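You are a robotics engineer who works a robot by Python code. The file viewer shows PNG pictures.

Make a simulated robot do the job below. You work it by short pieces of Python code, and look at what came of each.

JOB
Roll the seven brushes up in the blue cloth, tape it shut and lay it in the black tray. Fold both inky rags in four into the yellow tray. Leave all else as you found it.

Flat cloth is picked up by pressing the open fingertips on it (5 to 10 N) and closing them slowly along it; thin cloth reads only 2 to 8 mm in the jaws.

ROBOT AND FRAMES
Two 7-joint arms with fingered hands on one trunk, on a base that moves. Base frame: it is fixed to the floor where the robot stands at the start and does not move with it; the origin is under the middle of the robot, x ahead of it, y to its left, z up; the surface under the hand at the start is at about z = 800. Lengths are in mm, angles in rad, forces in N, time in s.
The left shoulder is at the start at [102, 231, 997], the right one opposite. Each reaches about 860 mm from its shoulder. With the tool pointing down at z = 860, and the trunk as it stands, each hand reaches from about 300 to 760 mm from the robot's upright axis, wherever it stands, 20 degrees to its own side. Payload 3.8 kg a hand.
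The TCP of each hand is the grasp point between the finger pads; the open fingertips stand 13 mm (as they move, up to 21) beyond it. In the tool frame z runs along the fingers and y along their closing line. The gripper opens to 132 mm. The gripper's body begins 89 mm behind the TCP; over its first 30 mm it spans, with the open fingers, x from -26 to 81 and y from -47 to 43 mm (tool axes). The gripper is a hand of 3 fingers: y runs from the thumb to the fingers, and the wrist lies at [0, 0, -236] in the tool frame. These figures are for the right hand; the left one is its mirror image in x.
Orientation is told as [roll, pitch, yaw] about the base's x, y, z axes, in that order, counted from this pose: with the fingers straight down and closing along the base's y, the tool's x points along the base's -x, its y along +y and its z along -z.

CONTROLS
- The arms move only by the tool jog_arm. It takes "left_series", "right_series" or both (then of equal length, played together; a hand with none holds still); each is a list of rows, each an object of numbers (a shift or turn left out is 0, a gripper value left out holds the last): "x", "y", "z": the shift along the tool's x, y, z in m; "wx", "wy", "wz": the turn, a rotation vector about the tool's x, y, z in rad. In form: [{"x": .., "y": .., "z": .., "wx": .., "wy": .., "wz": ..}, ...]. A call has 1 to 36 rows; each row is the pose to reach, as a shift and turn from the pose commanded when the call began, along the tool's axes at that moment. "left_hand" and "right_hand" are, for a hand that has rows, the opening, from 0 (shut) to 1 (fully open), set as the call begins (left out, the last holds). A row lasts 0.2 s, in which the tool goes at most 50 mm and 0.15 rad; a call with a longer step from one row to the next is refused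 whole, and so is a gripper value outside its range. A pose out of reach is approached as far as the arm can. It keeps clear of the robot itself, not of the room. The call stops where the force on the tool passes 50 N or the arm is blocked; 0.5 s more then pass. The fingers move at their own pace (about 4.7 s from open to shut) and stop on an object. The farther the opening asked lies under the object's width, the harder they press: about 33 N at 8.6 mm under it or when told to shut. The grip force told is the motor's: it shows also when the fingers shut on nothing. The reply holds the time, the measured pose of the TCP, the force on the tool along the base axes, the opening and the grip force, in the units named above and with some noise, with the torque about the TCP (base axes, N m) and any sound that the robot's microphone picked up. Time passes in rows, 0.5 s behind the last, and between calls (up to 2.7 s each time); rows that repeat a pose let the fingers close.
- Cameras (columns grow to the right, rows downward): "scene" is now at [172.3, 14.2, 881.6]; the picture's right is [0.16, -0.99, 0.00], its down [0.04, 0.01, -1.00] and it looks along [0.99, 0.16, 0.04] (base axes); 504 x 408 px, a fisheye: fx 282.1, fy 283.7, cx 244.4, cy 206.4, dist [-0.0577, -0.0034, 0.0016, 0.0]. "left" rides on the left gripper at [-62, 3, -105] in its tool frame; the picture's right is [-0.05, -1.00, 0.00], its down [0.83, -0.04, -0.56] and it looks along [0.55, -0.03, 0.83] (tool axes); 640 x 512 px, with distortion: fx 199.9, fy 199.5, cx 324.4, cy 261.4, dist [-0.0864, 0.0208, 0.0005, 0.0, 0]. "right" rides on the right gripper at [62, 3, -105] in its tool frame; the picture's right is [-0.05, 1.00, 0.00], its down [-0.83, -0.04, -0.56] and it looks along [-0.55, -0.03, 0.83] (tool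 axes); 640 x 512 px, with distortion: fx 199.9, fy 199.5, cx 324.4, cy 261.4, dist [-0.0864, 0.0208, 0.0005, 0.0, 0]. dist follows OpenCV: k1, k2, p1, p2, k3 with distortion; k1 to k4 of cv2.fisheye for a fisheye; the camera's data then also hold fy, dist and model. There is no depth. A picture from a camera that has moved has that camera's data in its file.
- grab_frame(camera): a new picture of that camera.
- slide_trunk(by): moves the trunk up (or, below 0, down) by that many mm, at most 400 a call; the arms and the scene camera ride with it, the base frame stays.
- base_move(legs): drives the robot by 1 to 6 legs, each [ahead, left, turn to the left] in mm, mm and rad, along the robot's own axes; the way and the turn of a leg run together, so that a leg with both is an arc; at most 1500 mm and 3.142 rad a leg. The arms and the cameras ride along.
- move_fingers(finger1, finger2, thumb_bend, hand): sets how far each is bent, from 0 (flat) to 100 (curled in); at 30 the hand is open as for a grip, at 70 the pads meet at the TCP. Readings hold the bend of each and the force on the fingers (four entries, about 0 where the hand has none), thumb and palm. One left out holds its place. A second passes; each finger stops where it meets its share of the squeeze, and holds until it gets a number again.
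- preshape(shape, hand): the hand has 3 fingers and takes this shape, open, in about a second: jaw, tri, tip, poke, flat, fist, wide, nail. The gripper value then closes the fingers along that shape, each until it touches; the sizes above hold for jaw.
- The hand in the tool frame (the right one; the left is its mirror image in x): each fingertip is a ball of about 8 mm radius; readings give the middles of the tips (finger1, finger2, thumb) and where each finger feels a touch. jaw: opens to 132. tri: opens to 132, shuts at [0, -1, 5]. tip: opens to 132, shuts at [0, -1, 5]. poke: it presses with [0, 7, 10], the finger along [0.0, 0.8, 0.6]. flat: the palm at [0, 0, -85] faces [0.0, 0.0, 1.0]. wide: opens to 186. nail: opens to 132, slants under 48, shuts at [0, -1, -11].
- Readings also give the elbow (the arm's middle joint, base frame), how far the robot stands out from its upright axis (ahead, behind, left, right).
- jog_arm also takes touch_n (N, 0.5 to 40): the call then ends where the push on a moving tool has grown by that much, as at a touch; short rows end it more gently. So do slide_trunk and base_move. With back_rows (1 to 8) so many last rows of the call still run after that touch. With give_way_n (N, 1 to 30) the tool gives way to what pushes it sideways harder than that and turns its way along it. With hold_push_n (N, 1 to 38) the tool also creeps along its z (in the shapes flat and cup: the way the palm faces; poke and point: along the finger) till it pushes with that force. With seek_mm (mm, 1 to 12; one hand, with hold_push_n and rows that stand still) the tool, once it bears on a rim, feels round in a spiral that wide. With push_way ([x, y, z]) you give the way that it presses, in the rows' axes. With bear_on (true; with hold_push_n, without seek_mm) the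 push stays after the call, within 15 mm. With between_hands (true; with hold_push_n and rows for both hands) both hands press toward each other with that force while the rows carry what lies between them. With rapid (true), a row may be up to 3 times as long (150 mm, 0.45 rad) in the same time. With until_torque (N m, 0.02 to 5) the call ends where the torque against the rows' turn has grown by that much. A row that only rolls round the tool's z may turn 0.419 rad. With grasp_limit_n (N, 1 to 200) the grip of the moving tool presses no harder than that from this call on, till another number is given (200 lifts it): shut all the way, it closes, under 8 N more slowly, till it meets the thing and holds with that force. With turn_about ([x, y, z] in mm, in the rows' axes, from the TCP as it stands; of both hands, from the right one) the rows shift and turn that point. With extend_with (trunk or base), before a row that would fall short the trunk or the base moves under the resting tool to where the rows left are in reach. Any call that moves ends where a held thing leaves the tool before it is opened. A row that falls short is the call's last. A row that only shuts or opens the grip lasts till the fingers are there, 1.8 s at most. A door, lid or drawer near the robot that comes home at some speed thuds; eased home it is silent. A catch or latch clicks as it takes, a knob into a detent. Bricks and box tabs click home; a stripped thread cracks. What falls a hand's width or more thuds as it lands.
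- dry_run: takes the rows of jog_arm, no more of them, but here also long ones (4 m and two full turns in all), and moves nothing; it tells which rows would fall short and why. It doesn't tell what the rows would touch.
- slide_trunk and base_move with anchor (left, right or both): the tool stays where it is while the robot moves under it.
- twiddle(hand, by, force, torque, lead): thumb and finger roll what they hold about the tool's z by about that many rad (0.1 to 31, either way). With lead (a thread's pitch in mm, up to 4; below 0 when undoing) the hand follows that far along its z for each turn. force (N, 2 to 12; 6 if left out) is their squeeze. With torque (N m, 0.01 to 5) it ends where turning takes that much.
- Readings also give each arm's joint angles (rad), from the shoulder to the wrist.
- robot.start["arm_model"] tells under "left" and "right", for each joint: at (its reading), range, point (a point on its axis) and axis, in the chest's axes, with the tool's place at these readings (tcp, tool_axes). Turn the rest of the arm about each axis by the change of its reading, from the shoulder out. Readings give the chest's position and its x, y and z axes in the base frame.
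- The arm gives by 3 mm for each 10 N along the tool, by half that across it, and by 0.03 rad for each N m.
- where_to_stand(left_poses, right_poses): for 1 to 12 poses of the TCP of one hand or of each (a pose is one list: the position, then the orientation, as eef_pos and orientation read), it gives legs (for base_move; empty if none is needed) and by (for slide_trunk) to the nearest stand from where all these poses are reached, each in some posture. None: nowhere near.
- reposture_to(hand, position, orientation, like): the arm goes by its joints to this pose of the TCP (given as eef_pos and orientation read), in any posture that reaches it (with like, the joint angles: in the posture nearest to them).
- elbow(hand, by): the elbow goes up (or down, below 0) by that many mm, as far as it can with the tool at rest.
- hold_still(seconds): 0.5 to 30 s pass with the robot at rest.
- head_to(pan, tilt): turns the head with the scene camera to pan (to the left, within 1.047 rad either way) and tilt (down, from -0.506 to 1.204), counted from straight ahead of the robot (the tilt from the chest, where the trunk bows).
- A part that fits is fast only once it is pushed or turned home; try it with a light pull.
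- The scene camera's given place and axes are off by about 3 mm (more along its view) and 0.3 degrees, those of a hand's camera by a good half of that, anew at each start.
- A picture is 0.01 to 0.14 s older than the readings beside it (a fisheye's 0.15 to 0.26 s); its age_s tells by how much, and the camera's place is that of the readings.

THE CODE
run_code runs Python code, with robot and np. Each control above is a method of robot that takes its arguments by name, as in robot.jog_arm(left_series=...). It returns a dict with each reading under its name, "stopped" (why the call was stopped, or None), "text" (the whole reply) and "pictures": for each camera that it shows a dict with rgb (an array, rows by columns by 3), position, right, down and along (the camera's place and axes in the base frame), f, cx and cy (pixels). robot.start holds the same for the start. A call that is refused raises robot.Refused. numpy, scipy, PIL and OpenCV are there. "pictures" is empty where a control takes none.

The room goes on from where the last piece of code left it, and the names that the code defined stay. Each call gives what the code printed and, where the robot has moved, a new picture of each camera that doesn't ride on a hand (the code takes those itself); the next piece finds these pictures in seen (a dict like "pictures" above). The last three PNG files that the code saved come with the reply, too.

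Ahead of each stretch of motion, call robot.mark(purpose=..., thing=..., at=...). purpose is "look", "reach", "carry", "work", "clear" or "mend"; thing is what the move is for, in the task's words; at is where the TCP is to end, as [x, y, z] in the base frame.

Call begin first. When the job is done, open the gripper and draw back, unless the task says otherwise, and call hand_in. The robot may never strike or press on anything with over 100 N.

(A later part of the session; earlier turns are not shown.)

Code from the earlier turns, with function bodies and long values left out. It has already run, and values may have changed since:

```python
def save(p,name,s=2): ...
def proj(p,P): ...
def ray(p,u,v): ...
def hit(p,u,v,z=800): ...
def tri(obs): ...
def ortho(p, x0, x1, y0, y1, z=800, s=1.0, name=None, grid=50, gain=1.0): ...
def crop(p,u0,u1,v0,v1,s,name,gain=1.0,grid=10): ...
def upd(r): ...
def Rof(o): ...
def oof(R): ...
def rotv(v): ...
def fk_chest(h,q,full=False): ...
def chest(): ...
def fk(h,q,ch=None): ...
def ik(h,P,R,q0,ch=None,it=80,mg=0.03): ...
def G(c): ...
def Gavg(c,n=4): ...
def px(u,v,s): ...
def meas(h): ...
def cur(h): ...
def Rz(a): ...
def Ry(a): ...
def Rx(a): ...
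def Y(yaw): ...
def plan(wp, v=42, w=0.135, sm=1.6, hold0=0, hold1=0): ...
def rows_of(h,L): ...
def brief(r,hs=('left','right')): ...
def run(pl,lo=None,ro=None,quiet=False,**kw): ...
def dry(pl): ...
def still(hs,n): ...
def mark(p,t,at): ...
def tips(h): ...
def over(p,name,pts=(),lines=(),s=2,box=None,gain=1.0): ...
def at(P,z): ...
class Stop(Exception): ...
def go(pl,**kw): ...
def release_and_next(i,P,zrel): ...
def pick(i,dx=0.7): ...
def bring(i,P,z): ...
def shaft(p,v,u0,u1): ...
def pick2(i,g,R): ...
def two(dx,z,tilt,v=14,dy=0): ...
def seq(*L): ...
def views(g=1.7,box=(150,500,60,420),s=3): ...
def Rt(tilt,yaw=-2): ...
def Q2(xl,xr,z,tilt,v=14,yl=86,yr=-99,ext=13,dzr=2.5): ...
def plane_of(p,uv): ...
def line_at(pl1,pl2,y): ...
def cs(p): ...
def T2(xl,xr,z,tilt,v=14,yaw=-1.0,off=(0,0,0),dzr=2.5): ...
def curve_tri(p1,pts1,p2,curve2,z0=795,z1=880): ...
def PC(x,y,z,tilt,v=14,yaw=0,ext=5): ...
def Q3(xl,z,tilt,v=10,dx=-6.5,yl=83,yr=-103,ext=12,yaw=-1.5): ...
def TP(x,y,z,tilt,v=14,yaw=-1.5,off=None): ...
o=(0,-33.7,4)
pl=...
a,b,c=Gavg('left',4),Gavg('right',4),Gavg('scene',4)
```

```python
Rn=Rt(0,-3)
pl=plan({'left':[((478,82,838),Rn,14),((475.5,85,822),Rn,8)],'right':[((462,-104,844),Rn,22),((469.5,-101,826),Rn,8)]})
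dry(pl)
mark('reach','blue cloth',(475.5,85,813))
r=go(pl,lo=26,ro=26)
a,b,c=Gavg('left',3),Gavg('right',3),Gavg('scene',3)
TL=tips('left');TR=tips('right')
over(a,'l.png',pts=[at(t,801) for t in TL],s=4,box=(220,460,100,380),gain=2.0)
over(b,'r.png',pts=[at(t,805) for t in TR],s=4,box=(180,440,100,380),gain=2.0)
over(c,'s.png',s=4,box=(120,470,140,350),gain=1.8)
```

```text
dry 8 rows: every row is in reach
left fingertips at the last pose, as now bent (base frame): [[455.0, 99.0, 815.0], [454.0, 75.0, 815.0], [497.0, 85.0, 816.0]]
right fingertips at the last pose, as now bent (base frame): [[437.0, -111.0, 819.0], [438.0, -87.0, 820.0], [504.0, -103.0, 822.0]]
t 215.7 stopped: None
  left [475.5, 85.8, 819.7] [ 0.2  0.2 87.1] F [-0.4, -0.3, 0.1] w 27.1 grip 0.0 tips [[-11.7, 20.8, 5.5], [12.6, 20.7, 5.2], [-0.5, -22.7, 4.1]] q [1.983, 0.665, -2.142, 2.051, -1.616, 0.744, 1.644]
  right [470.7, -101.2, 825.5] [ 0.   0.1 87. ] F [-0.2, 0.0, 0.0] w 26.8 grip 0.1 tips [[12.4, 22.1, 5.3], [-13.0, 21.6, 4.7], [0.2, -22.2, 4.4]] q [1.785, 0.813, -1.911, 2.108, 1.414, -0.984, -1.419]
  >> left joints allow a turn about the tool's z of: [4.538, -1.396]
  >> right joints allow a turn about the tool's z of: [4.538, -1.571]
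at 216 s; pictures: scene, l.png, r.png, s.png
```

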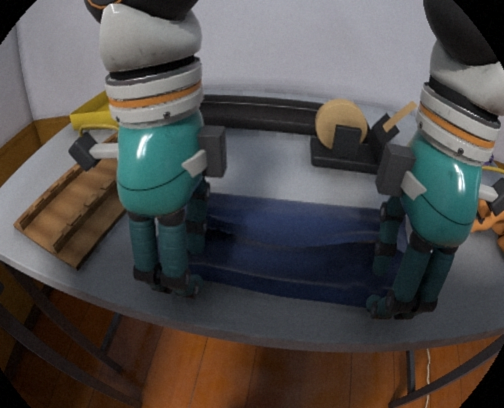

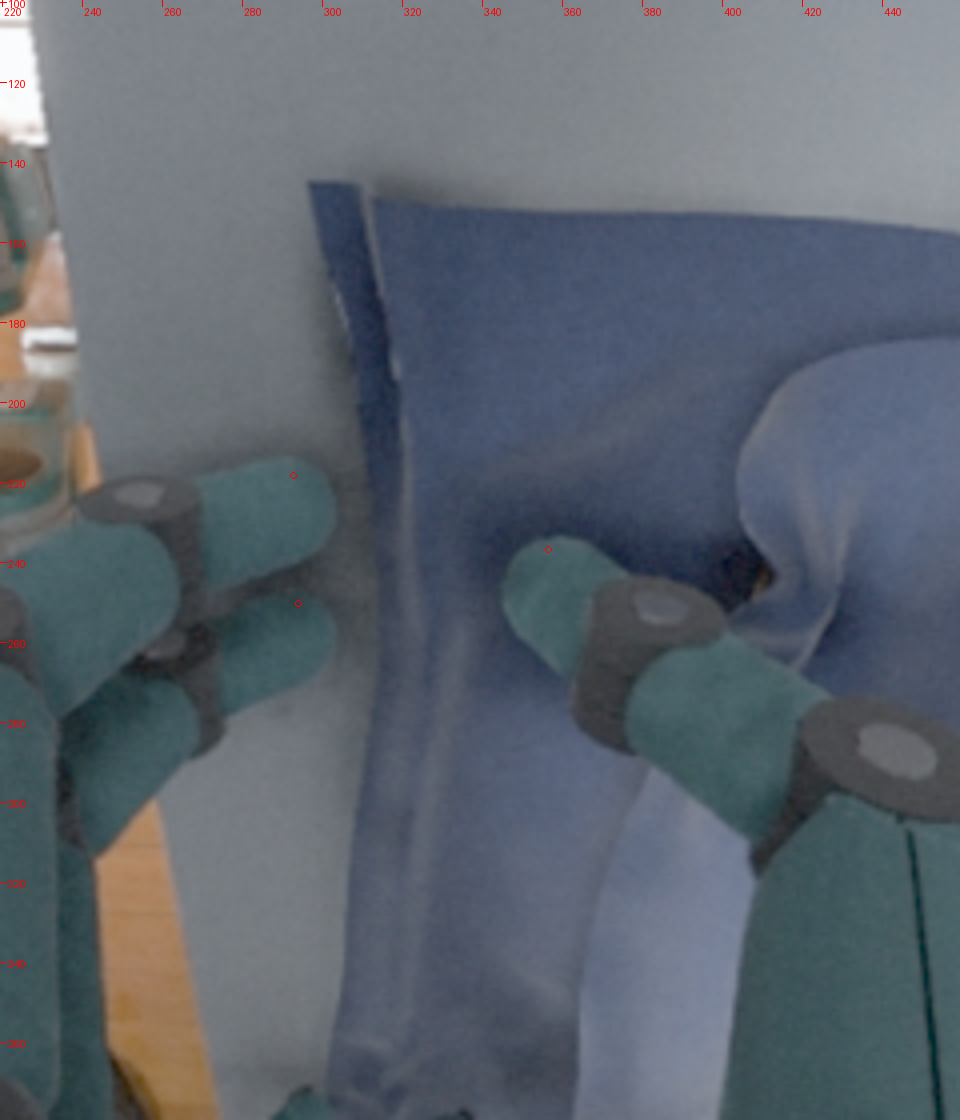

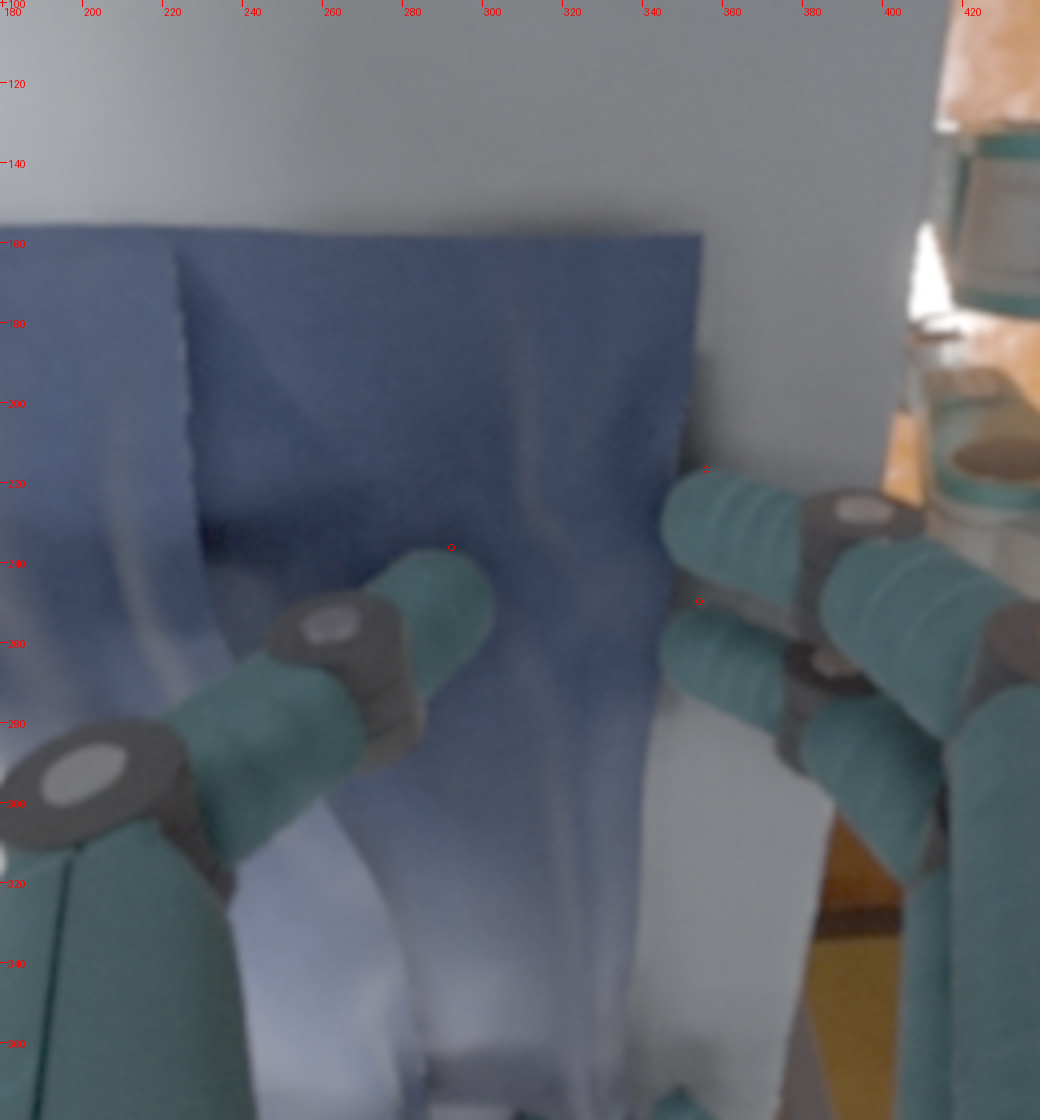

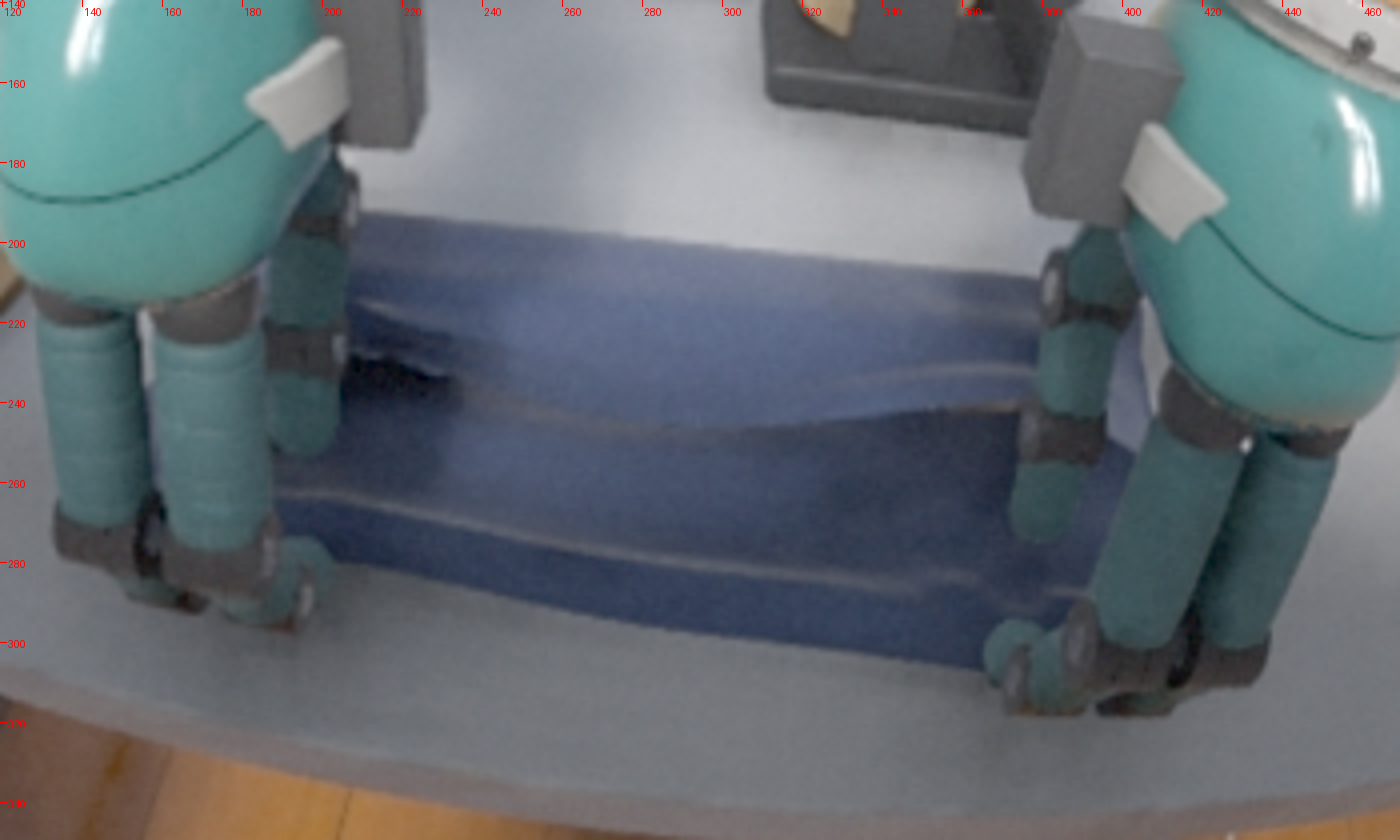

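```python
mark('reach','blue cloth',(475.5,85,813))
r=go(plan({'left':[((475,85.5,816),Rn,5)],'right':[((468.5,-101,819.5),Rn,5)]},sm=1),quiet=True)
r=run(still(['left','right'],3),hold_push_n=6)
r=run(still(['left','right'],5),lo=0,ro=0,hold_push_n=6,grasp_limit_n=15)
a,b,c=Gavg('left',3),Gavg('right',3),Gavg('scene',3)
over(a,'l.png',s=4,box=(220,480,100,380),gain=2.0)
over(b,'r.png',s=4,box=(170,430,100,380),gain=2.0)
over(c,'s.png',s=4,box=(120,470,140,350),gain=1.8)
```

```text
t 217.8 stopped: None
  left [474.8, 85.7, 812.6] [ 0.2  0.2 87. ] F [-0.6, 1.3, 7.4] w 27.4 grip 0.1 tips [[-11.7, 20.8, 5.5], [12.6, 20.7, 5.2], [-0.5, -22.7, 4.1]] q [1.965, 0.654, -2.145, 2.04, -1.635, 0.738, 1.655]
  right [469.2, -100.7, 815.2] [-0.2  0.1 87. ] F [0.2, -0.8, 6.1] w 27.1 grip 0.1 tips [[12.4, 22.1, 5.3], [-13.0, 21.6, 4.7], [0.2, -22.2, 4.4]] q [1.763, 0.798, -1.918, 2.096, 1.382, -0.977, -1.405]
  >> left_mean force: [-0.7, 0.43, 3.93]
  >> left_touch: [[-15.1, 20.1, 13.7], [9.1, 20.3, 14.3], -]
  >> right_mean force: [0.13, -0.19, 1.49]
  >> right_touch: [[11.4, 20.4, 13.6], [-11.7, 20.1, 13.7], -]
  >> left joints allow a turn about the tool's z of: [4.538, -1.396]
  >> right joints allow a turn about the tool's z of: [4.538, -1.571]
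t 220.9 stopped: None
  left [475.6, 85.1, 813.2] [ 0.   0.3 87. ] F [-0.2, -1.3, 6.5] w 0.0 grip 15.2 tips [[-11.8, 5.6, 5.5], [12.1, 3.2, 6.0], [0.1, -7.1, 4.6]] q [1.965, 0.656, -2.143, 2.042, -1.639, 0.738, 1.656]
  right [469.8, -100.0, 815.8] [-0.3 -0.1 87.1] F [0.8, 1.2, 7.0] w 0.0 grip 15.4 tips [[12.3, 2.7, 6.2], [-11.9, 3.6, 5.8], [-0.2, -8.1, 3.7]] q [1.765, 0.799, -1.918, 2.098, 1.381, -0.976, -1.405]
  >> left_mean force: [-0.1, -1.53, 4.72]
  >> left_touch: [-, [8.0, 2.8, 15.2], [-5.4, -8.2, 14.9]]
  >> right_mean force: [0.4, 1.29, 4.91]
  >> right_touch: [[11.7, 1.5, 14.8], [-11.2, 1.7, 15.3], [1.1, -9.8, 14.7]]
  >> left joints allow a turn about the tool's z of: [4.538, -1.396]
  >> right joints allow a turn about the tool's z of: [4.538, -1.571]
at 221 s; pictures: scene, l.png, r.png, s.png
```

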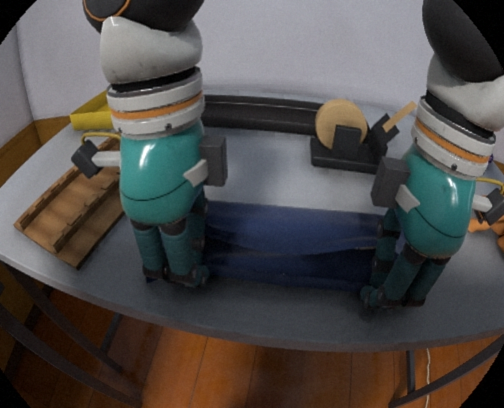

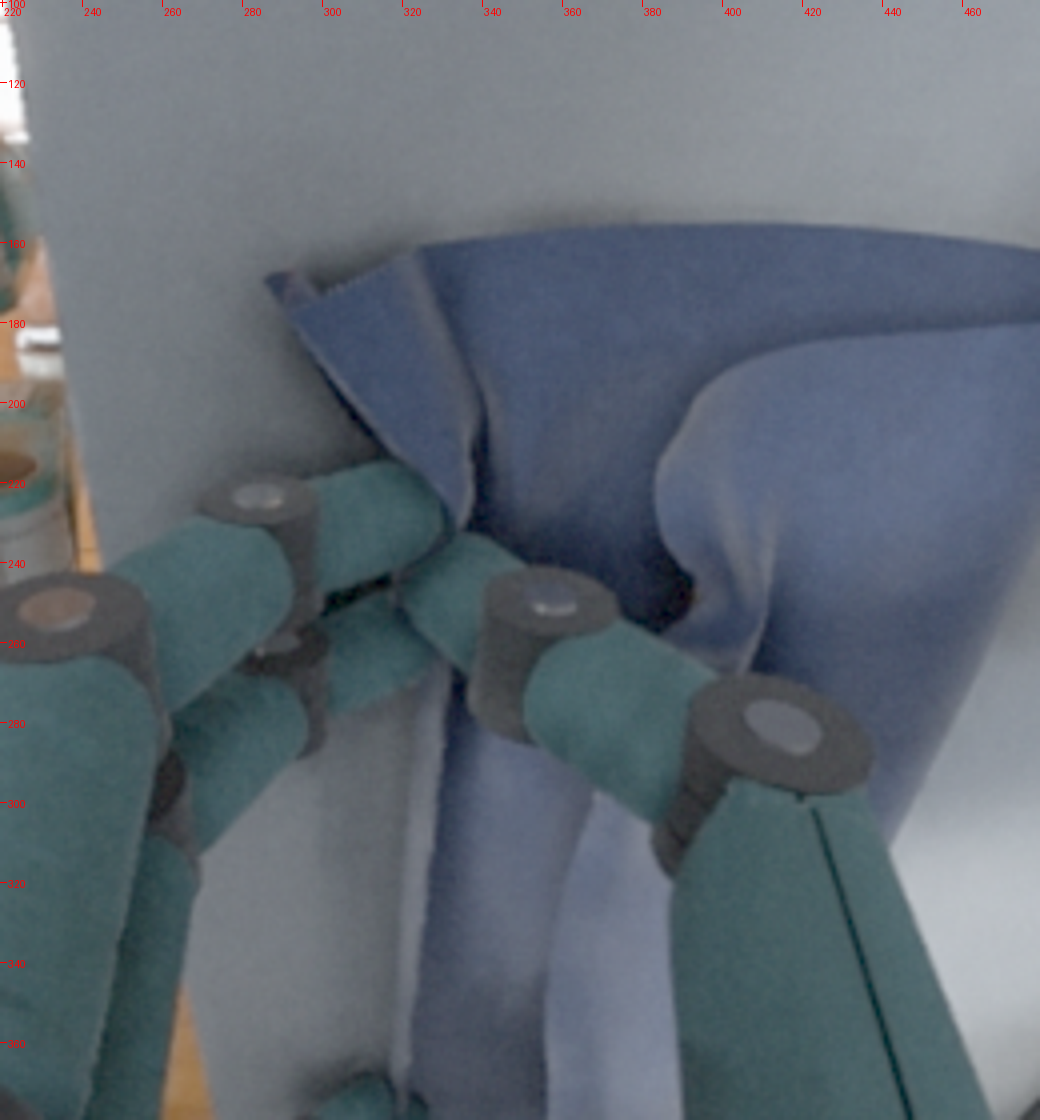

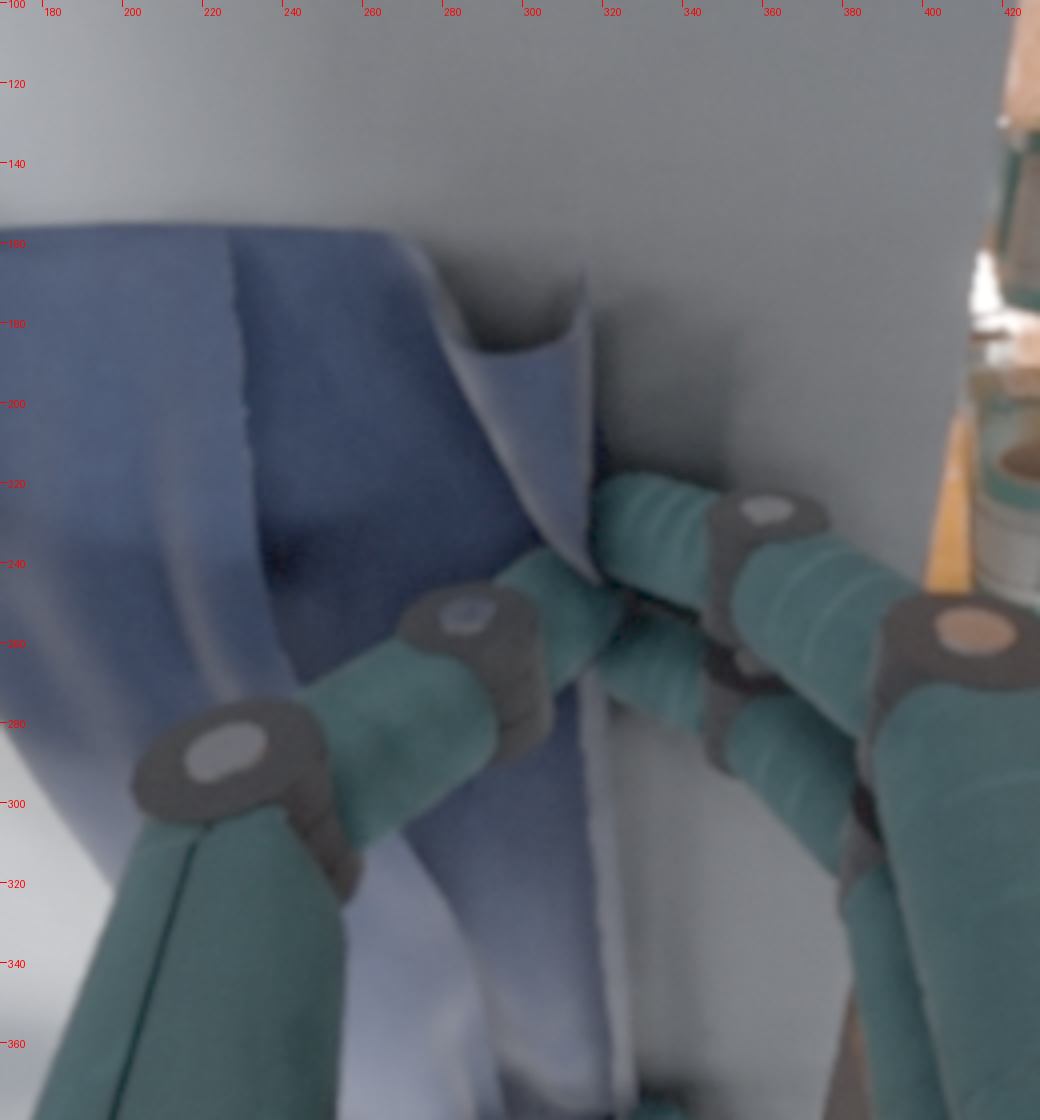

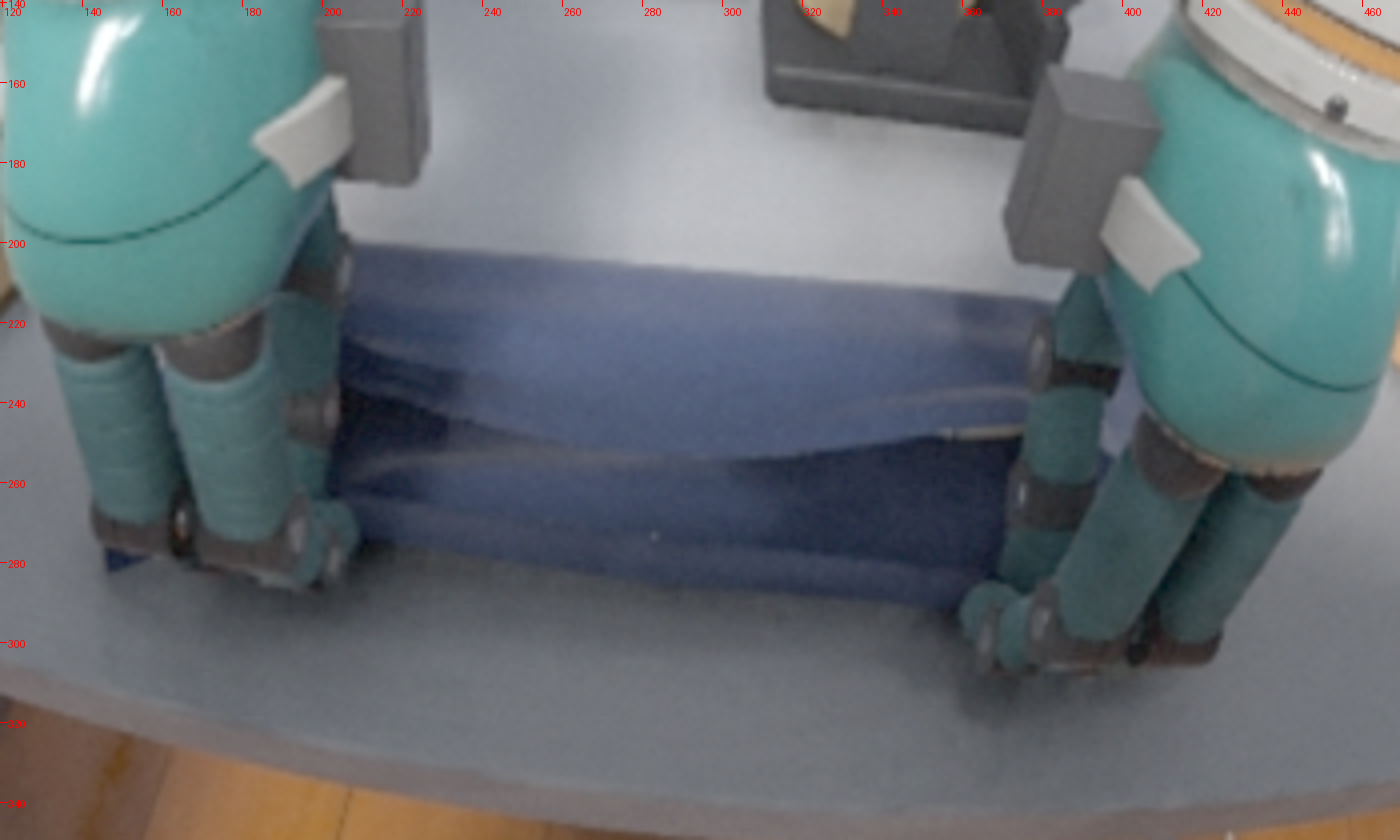

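```python
for (u,v0,v1) in [(240,195.2,202.3),(290,199.6,206.4),(360,207,213.3)]:
    print(hit(cs(c),u,v0,822).round(1),hit(cs(c),u,v1,822).round(1))
ortho(a,440,620,-60,160,z=812,s=4.5,name='l.png',grid=20,gain=2.1)
ortho(b,440,620,-190,30,z=815,s=4.5,name='r.png',grid=20,gain=2.1)
```

```text
[576.4  45.9 822. ] [563.7  44.2 822. ]
[575.5 -13.  822. ] [563.4 -13.  822. ]
[572.7 -99.6 822. ] [561.3 -97.4 822. ]
at 221 s; pictures: l.png, r.png
```

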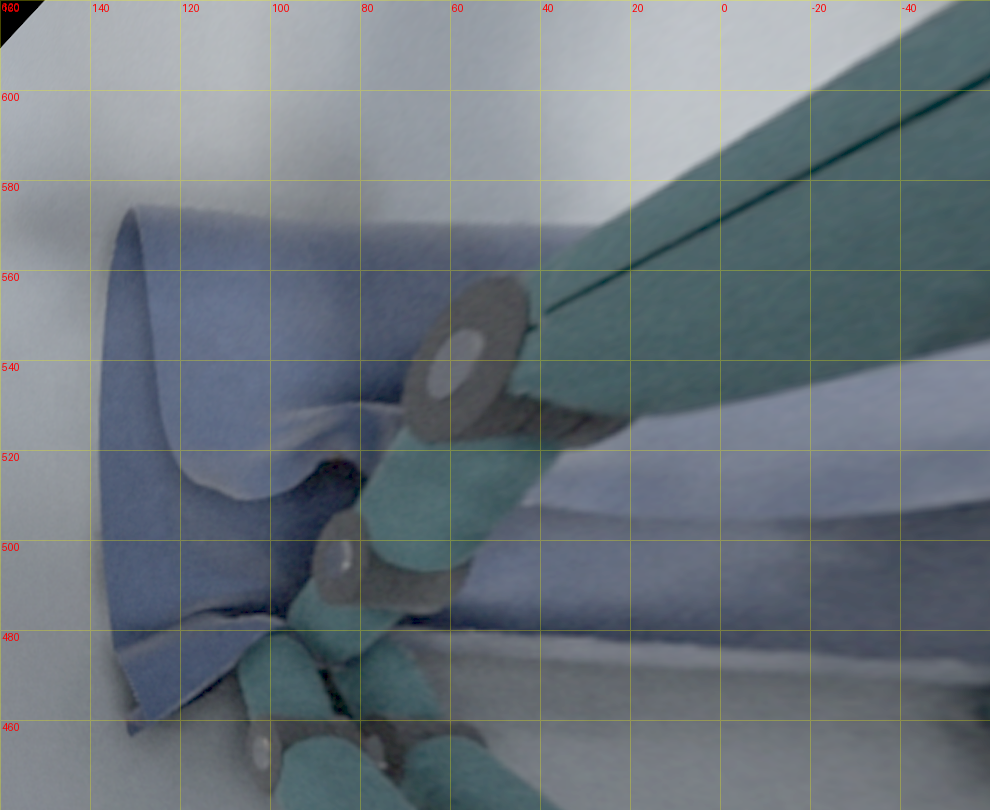

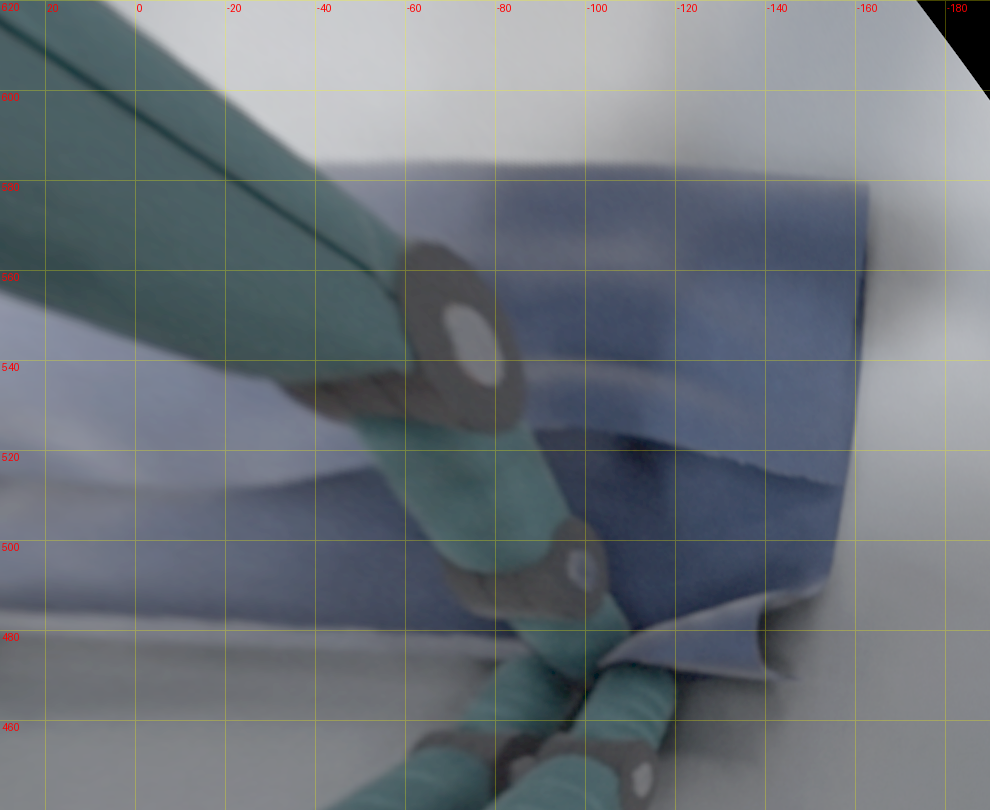

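```python
def inv_anchor(xb,zb,L,phi,t,r1=7.5,r2=9.5,rf=8.7):
    # xb,zb rear bottom brush centre; phi: direction of free span (deg); t: tilt
    f=np.radians(phi); d=np.array([np.cos(f),np.sin(f)]); n=np.array([-d[1],d[0]])   # n: outward normal
    if phi>=60:
        C=np.array([xb,zb]); rr=r1; rem=L-r1*np.radians(180-phi)
    else:
        C=np.array([xb+6,zb+10.4]); rr=r2; rem=L-r1*np.radians(120)-12.2-r2*np.radians(60-phi)
    T=C+rr*n; w=np.radians(phi-(90-t))
    rem-=rf*abs(w); E=T+rem*d
    ft=np.radians(90-t); nt=np.array([-np.sin(ft),np.cos(ft)])
    s=1 if w>0 else -1
    return E-s*rf*n+s*rf*nt
def OW(phi,t,v=9,dL=0,sp=0):
    out={}
    for h,xb,zb,L,y in (('left',529.2,807.6,60.2,85.1+sp),('right',530.5,810.4,66.3,-100-sp)):
        A=inv_anchor(xb,zb,L+dL,phi,t); R=Rt(t,-2)
        out[h]=(np.array([A[0],y,A[1]])-R@np.array([0,0 if h=='left' else 0.5,5]),R,v)
    return out
for phi,t in [(180,0),(160,0),(135,0),(110,5),(90,12),(70,22),(50,32),(35,40)]:
    o=OW(phi,t); print(phi,t,o['left'][0].round(1),o['right'][0].round(1))
full=plan(seq(*[OW(p,t) for p,t in [(160,0),(135,0),(110,5),(90,12),(70,22),(50,32),(35,40)]])); dry(full)
```

```text
180 0 [474.   85.1 813.8] [ 469.7 -100.   816.6]
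160 0 [476.8  85.1 829.8] [ 472.9 -100.   834.7]
135 0 [487.8  85.1 847. ] [ 485.3 -100.   854.1]
110 5 [505.9  85.1 858.1] [ 505.7 -100.   866.6]
90 12 [522.9  85.1 860.9] [ 524.7 -100.1  869.7]
70 22 [539.7  85.  857.8] [ 543.5 -100.1  866.2]
50 32 [550.2  85.  851.9] [ 555.8 -100.1  859.1]
35 40 [555.8  85.  846. ] [ 562.5 -100.1  852. ]
dry 16 rows: every row is in reach
left fingertips at the last pose, as now bent (base frame): [[549.0, 98.0, 843.0], [548.0, 74.0, 841.0], [558.0, 86.0, 836.0]]
right fingertips at the last pose, as now bent (base frame): [[555.0, -113.0, 847.0], [556.0, -89.0, 847.0], [565.0, -101.0, 841.0]]
at 221 s; pictures: scene
```

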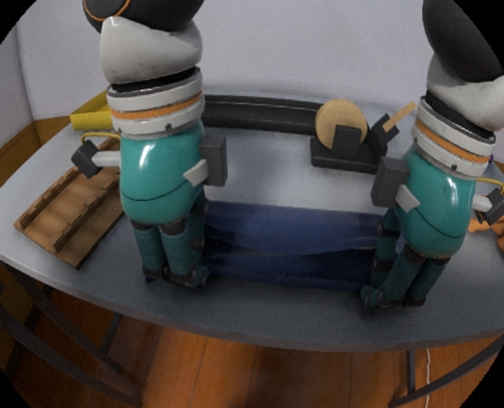

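```python
pl=plan(seq(*[OW(p,t,dL=d) for p,t,d in [(160,0,-1),(135,0,-1),(110,5,-1),(90,12,0),(72,21,0)]]))
mark('work','blue cloth',pl['left'][-1][0])
r=go(pl)
a,b,c=Gavg('left',3),Gavg('right',3),Gavg('scene',3)
over(a,'l.png',s=4,box=(220,440,110,400),gain=2.0)
over(b,'r.png',s=4,box=(200,420,110,400),gain=2.0)
over(c,'s.png',s=4,box=(120,470,140,350),gain=1.8)
```

```text
t 224.0 stopped: None
  left [537.7, 84.2, 856.7] [21.2 -0.2 87.9] F [-0.1, -4.5, -0.2] w 0.0 grip 15.4 tips [[-11.8, 5.6, 5.5], [12.1, 3.2, 6.0], [0.1, -7.1, 4.6]] q [1.831, 0.644, -1.92, 1.482, -0.965, 1.211, 0.901]
  right [540.6, -99.8, 865.1] [21.2 -0.3 88.1] F [-0.4, 3.8, 0.3] w 0.0 grip 15.4 tips [[12.3, 2.7, 6.2], [-11.9, 3.6, 5.8], [-0.2, -8.1, 3.7]] q [1.723, 0.738, -1.745, 1.515, 2.054, -1.304, -2.147]
  >> left joints allow a turn about the tool's z of: [4.014, -2.443]
  >> right joints allow a turn about the tool's z of: [5.585, -0.873]
at 224 s; pictures: scene, l.png, r.png, s.png
```

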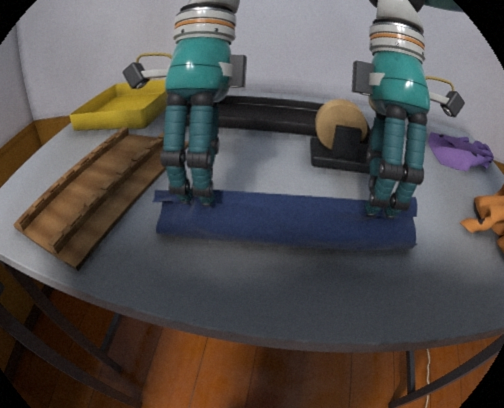

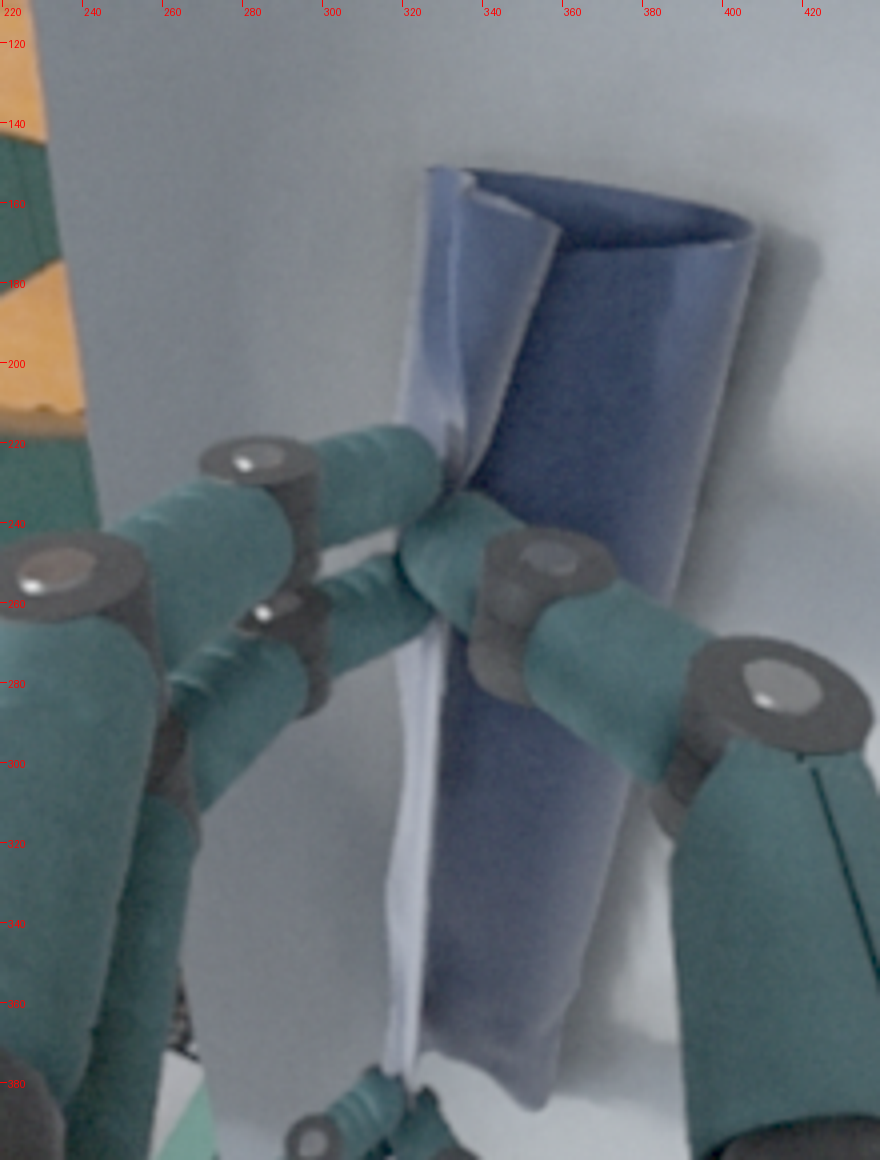

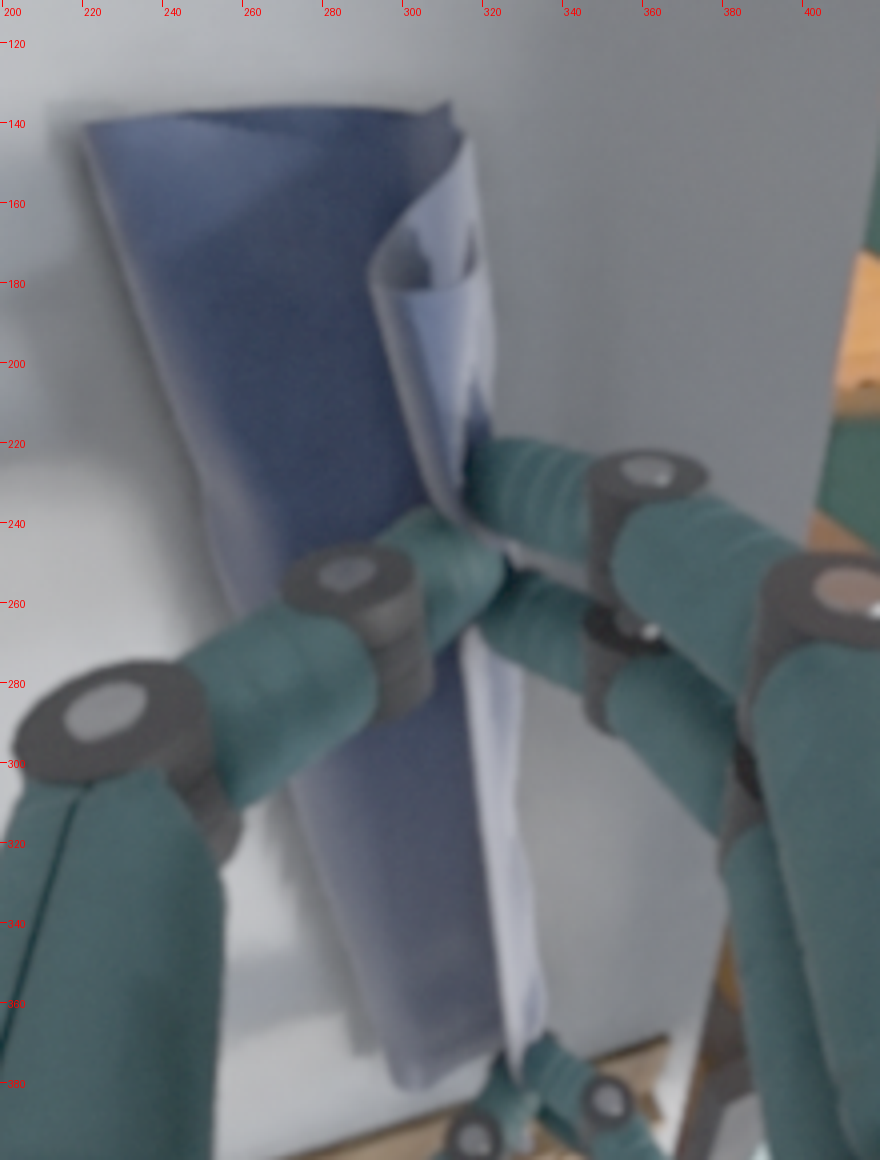

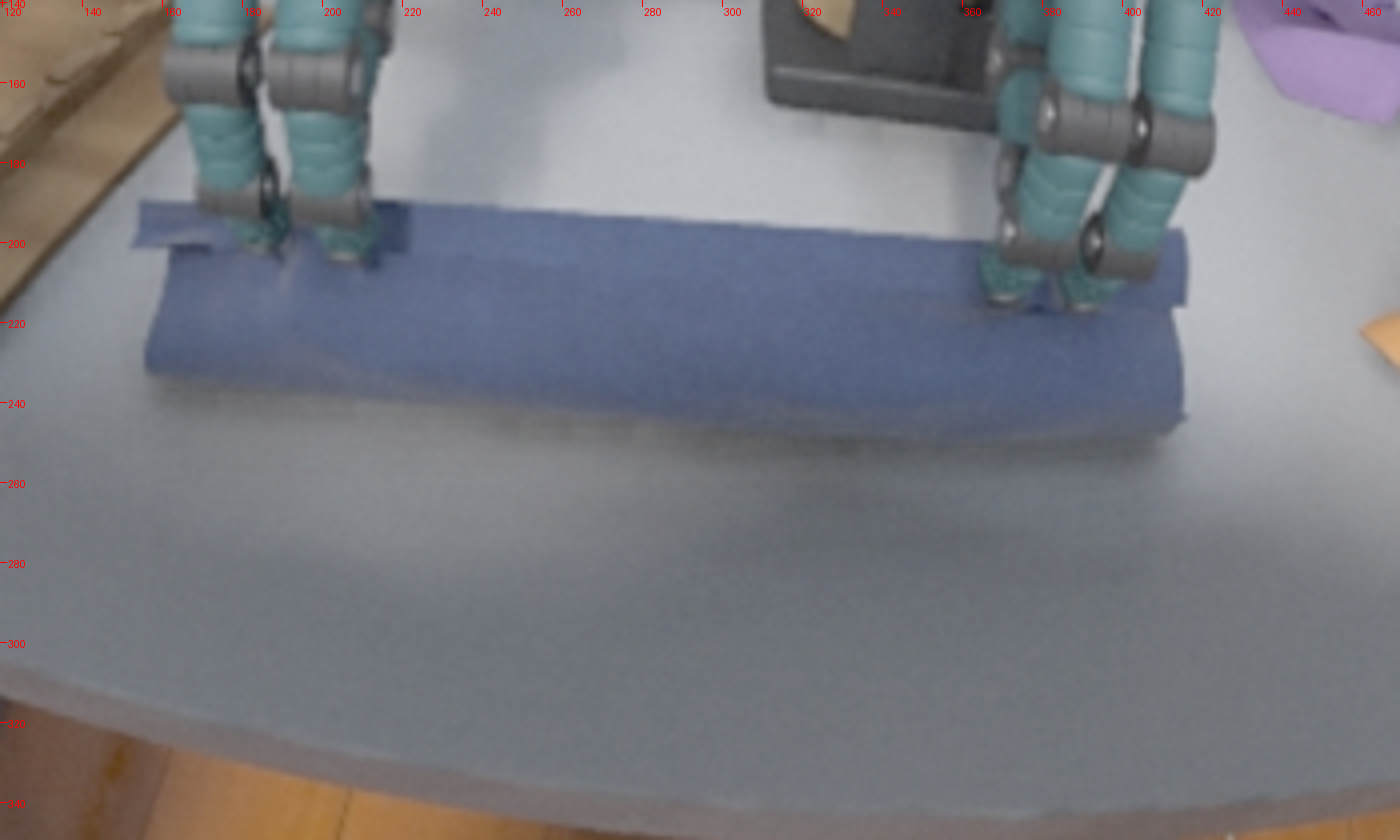

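```python
for (u,v) in [(180,235),(200,238),(240,240.5),(290,243.5),(330,247),(360,248.5),(390,248.5)]:
    print(hit(cs(c),u,v,806).round(1))
print('left cam rear outline',[hit(a,u,v,808).round(1) for u,v in [(325,160),(319,210),(319,275),(317,340)]])
print('left cam front outline',[hit(a,u,v,808).round(1) for u,v in [(408,170),(398,215),(389,255),(377,300),(366,350)]])
print('right cam rear outline',[hit(b,u,v,811).round(1) for u,v in [(318,145),(323,210),(330,280),(335,350)]])
print('right cam front outline',[hit(b,u,v,811).round(1) for u,v in [(221,142),(238,195),(254,250),(272,305),(290,360)]])
```

```text
[520.  105.8 806. ]
[518.8  82.3 806. ]
[520.8  38.6 806. ]
[522.4 -15.1 806. ]
[521.2 -59.5 806. ]
[521.4 -95.1 806. ]
[ 523.4 -134.7  806. ]
left cam rear outline [array([518.5, 129.6, 808. ]), array([514.1,  91.5, 808. ]), array([514.5,  25.1, 808. ]), array([512.2, -81.5, 808. ])]
left cam front outline [array([576.2, 127.4, 808. ]), array([575.8,  96.6, 808. ]), array([575.6,  62.8, 808. ]), array([574.1,  12.5, 808. ]), array([575. , -68.5, 808. ])]
right cam rear outline [array([ 519.4, -153. ,  811. ]), array([ 519.9, -103.8,  811. ]), array([518.9, -26.5, 811. ]), array([520. , 107.2, 811. ])]
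right cam front outline [array([ 582.9, -162.2,  811. ]), array([ 582.1, -128.4,  811. ]), array([582.9, -82.9, 811. ]), array([583. , -17.6, 811. ]), array([584.3,  88.5, 811. ])]
at 224 s; pictures: none, as the robot has not moved
```

```python
pl=plan(seq(*[OW(p,t,v=7,dL=d,sp=-1) for p,t,d in [(50,31,1),(35,38,1.5)]]))
mark('work','blue cloth',pl['left'][-1][0])
r=go(pl)
P0={h:cur(h) for h in('left','right')}
pl=plan({h:[(P0[h][0]+np.array([3,0,2.]),P0[h][1],2),(P0[h][0]+np.array([10,0,12.]),Rt(32,-2),8),(P0[h][0]+np.array([0,-8 if h=='left' else 6,24.]),Rt(16,-2),12)] for h in P0},hold0=2)
mark('clear','blue cloth',pl['left'][-1][0])
r=go(pl,lo=24,ro=24)
a,b,c=Gavg('left',3),Gavg('right',3),Gavg('scene',3)
over(a,'l.png',s=4,box=(220,440,110,400),gain=2.0)
over(b,'r.png',s=4,box=(200,420,110,400),gain=2.0)
over(c,'s.png',s=4,box=(120,470,140,300),gain=1.8)
```

```text
t 225.6 stopped: None
  left [556.0, 83.1, 845.6] [38.2 -0.1 88. ] F [-0.1, -4.2, 0.0] w 0.0 grip 15.2 tips [[-11.8, 5.6, 5.5], [12.1, 3.2, 6.0], [0.5, -6.2, 3.5]] q [1.676, 0.422, -1.871, 0.916, -0.787, 1.613, 0.618]
  right [563.0, -99.5, 851.2] [38.3 -0.1 87.8] F [-0.6, 3.8, 0.2] w 0.0 grip 15.4 tips [[12.3, 2.7, 6.2], [-11.9, 3.6, 5.8], [-0.2, -8.1, 3.7]] q [1.599, 0.496, -1.696, 0.93, 2.225, -1.67, -2.447]
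  >> left joints allow a turn about the tool's z of: [3.665, -2.618]
  >> right joints allow a turn about the tool's z of: [5.585, -0.524]
t 228.5 stopped: None
  left [555.7, 77.3, 867.3] [16.3 -0.2 88.1] F [-0.5, -0.2, 0.0] w 23.2 grip 0.1 tips [[-12.4, 20.0, 4.8], [11.9, 20.4, 4.7], [-0.5, -20.8, 5.4]] q [1.883, 0.642, -1.939, 1.496, -0.991, 1.159, 0.932]
  right [563.3, -93.6, 874.7] [16.   0.1 87.9] F [-0.1, 0.1, 0.2] w 25.5 grip 0.1 tips [[12.0, 19.9, 4.3], [-11.7, 19.0, 5.1], [0.3, -20.9, 3.5]] q [1.773, 0.728, -1.766, 1.51, 2.019, -1.265, -2.119]
  >> left joints allow a turn about the tool's z of: [4.014, -2.443]
  >> right joints allow a turn about the tool's z of: [5.585, -0.873]
at 228 s; pictures: scene, l.png, r.png, s.png
```

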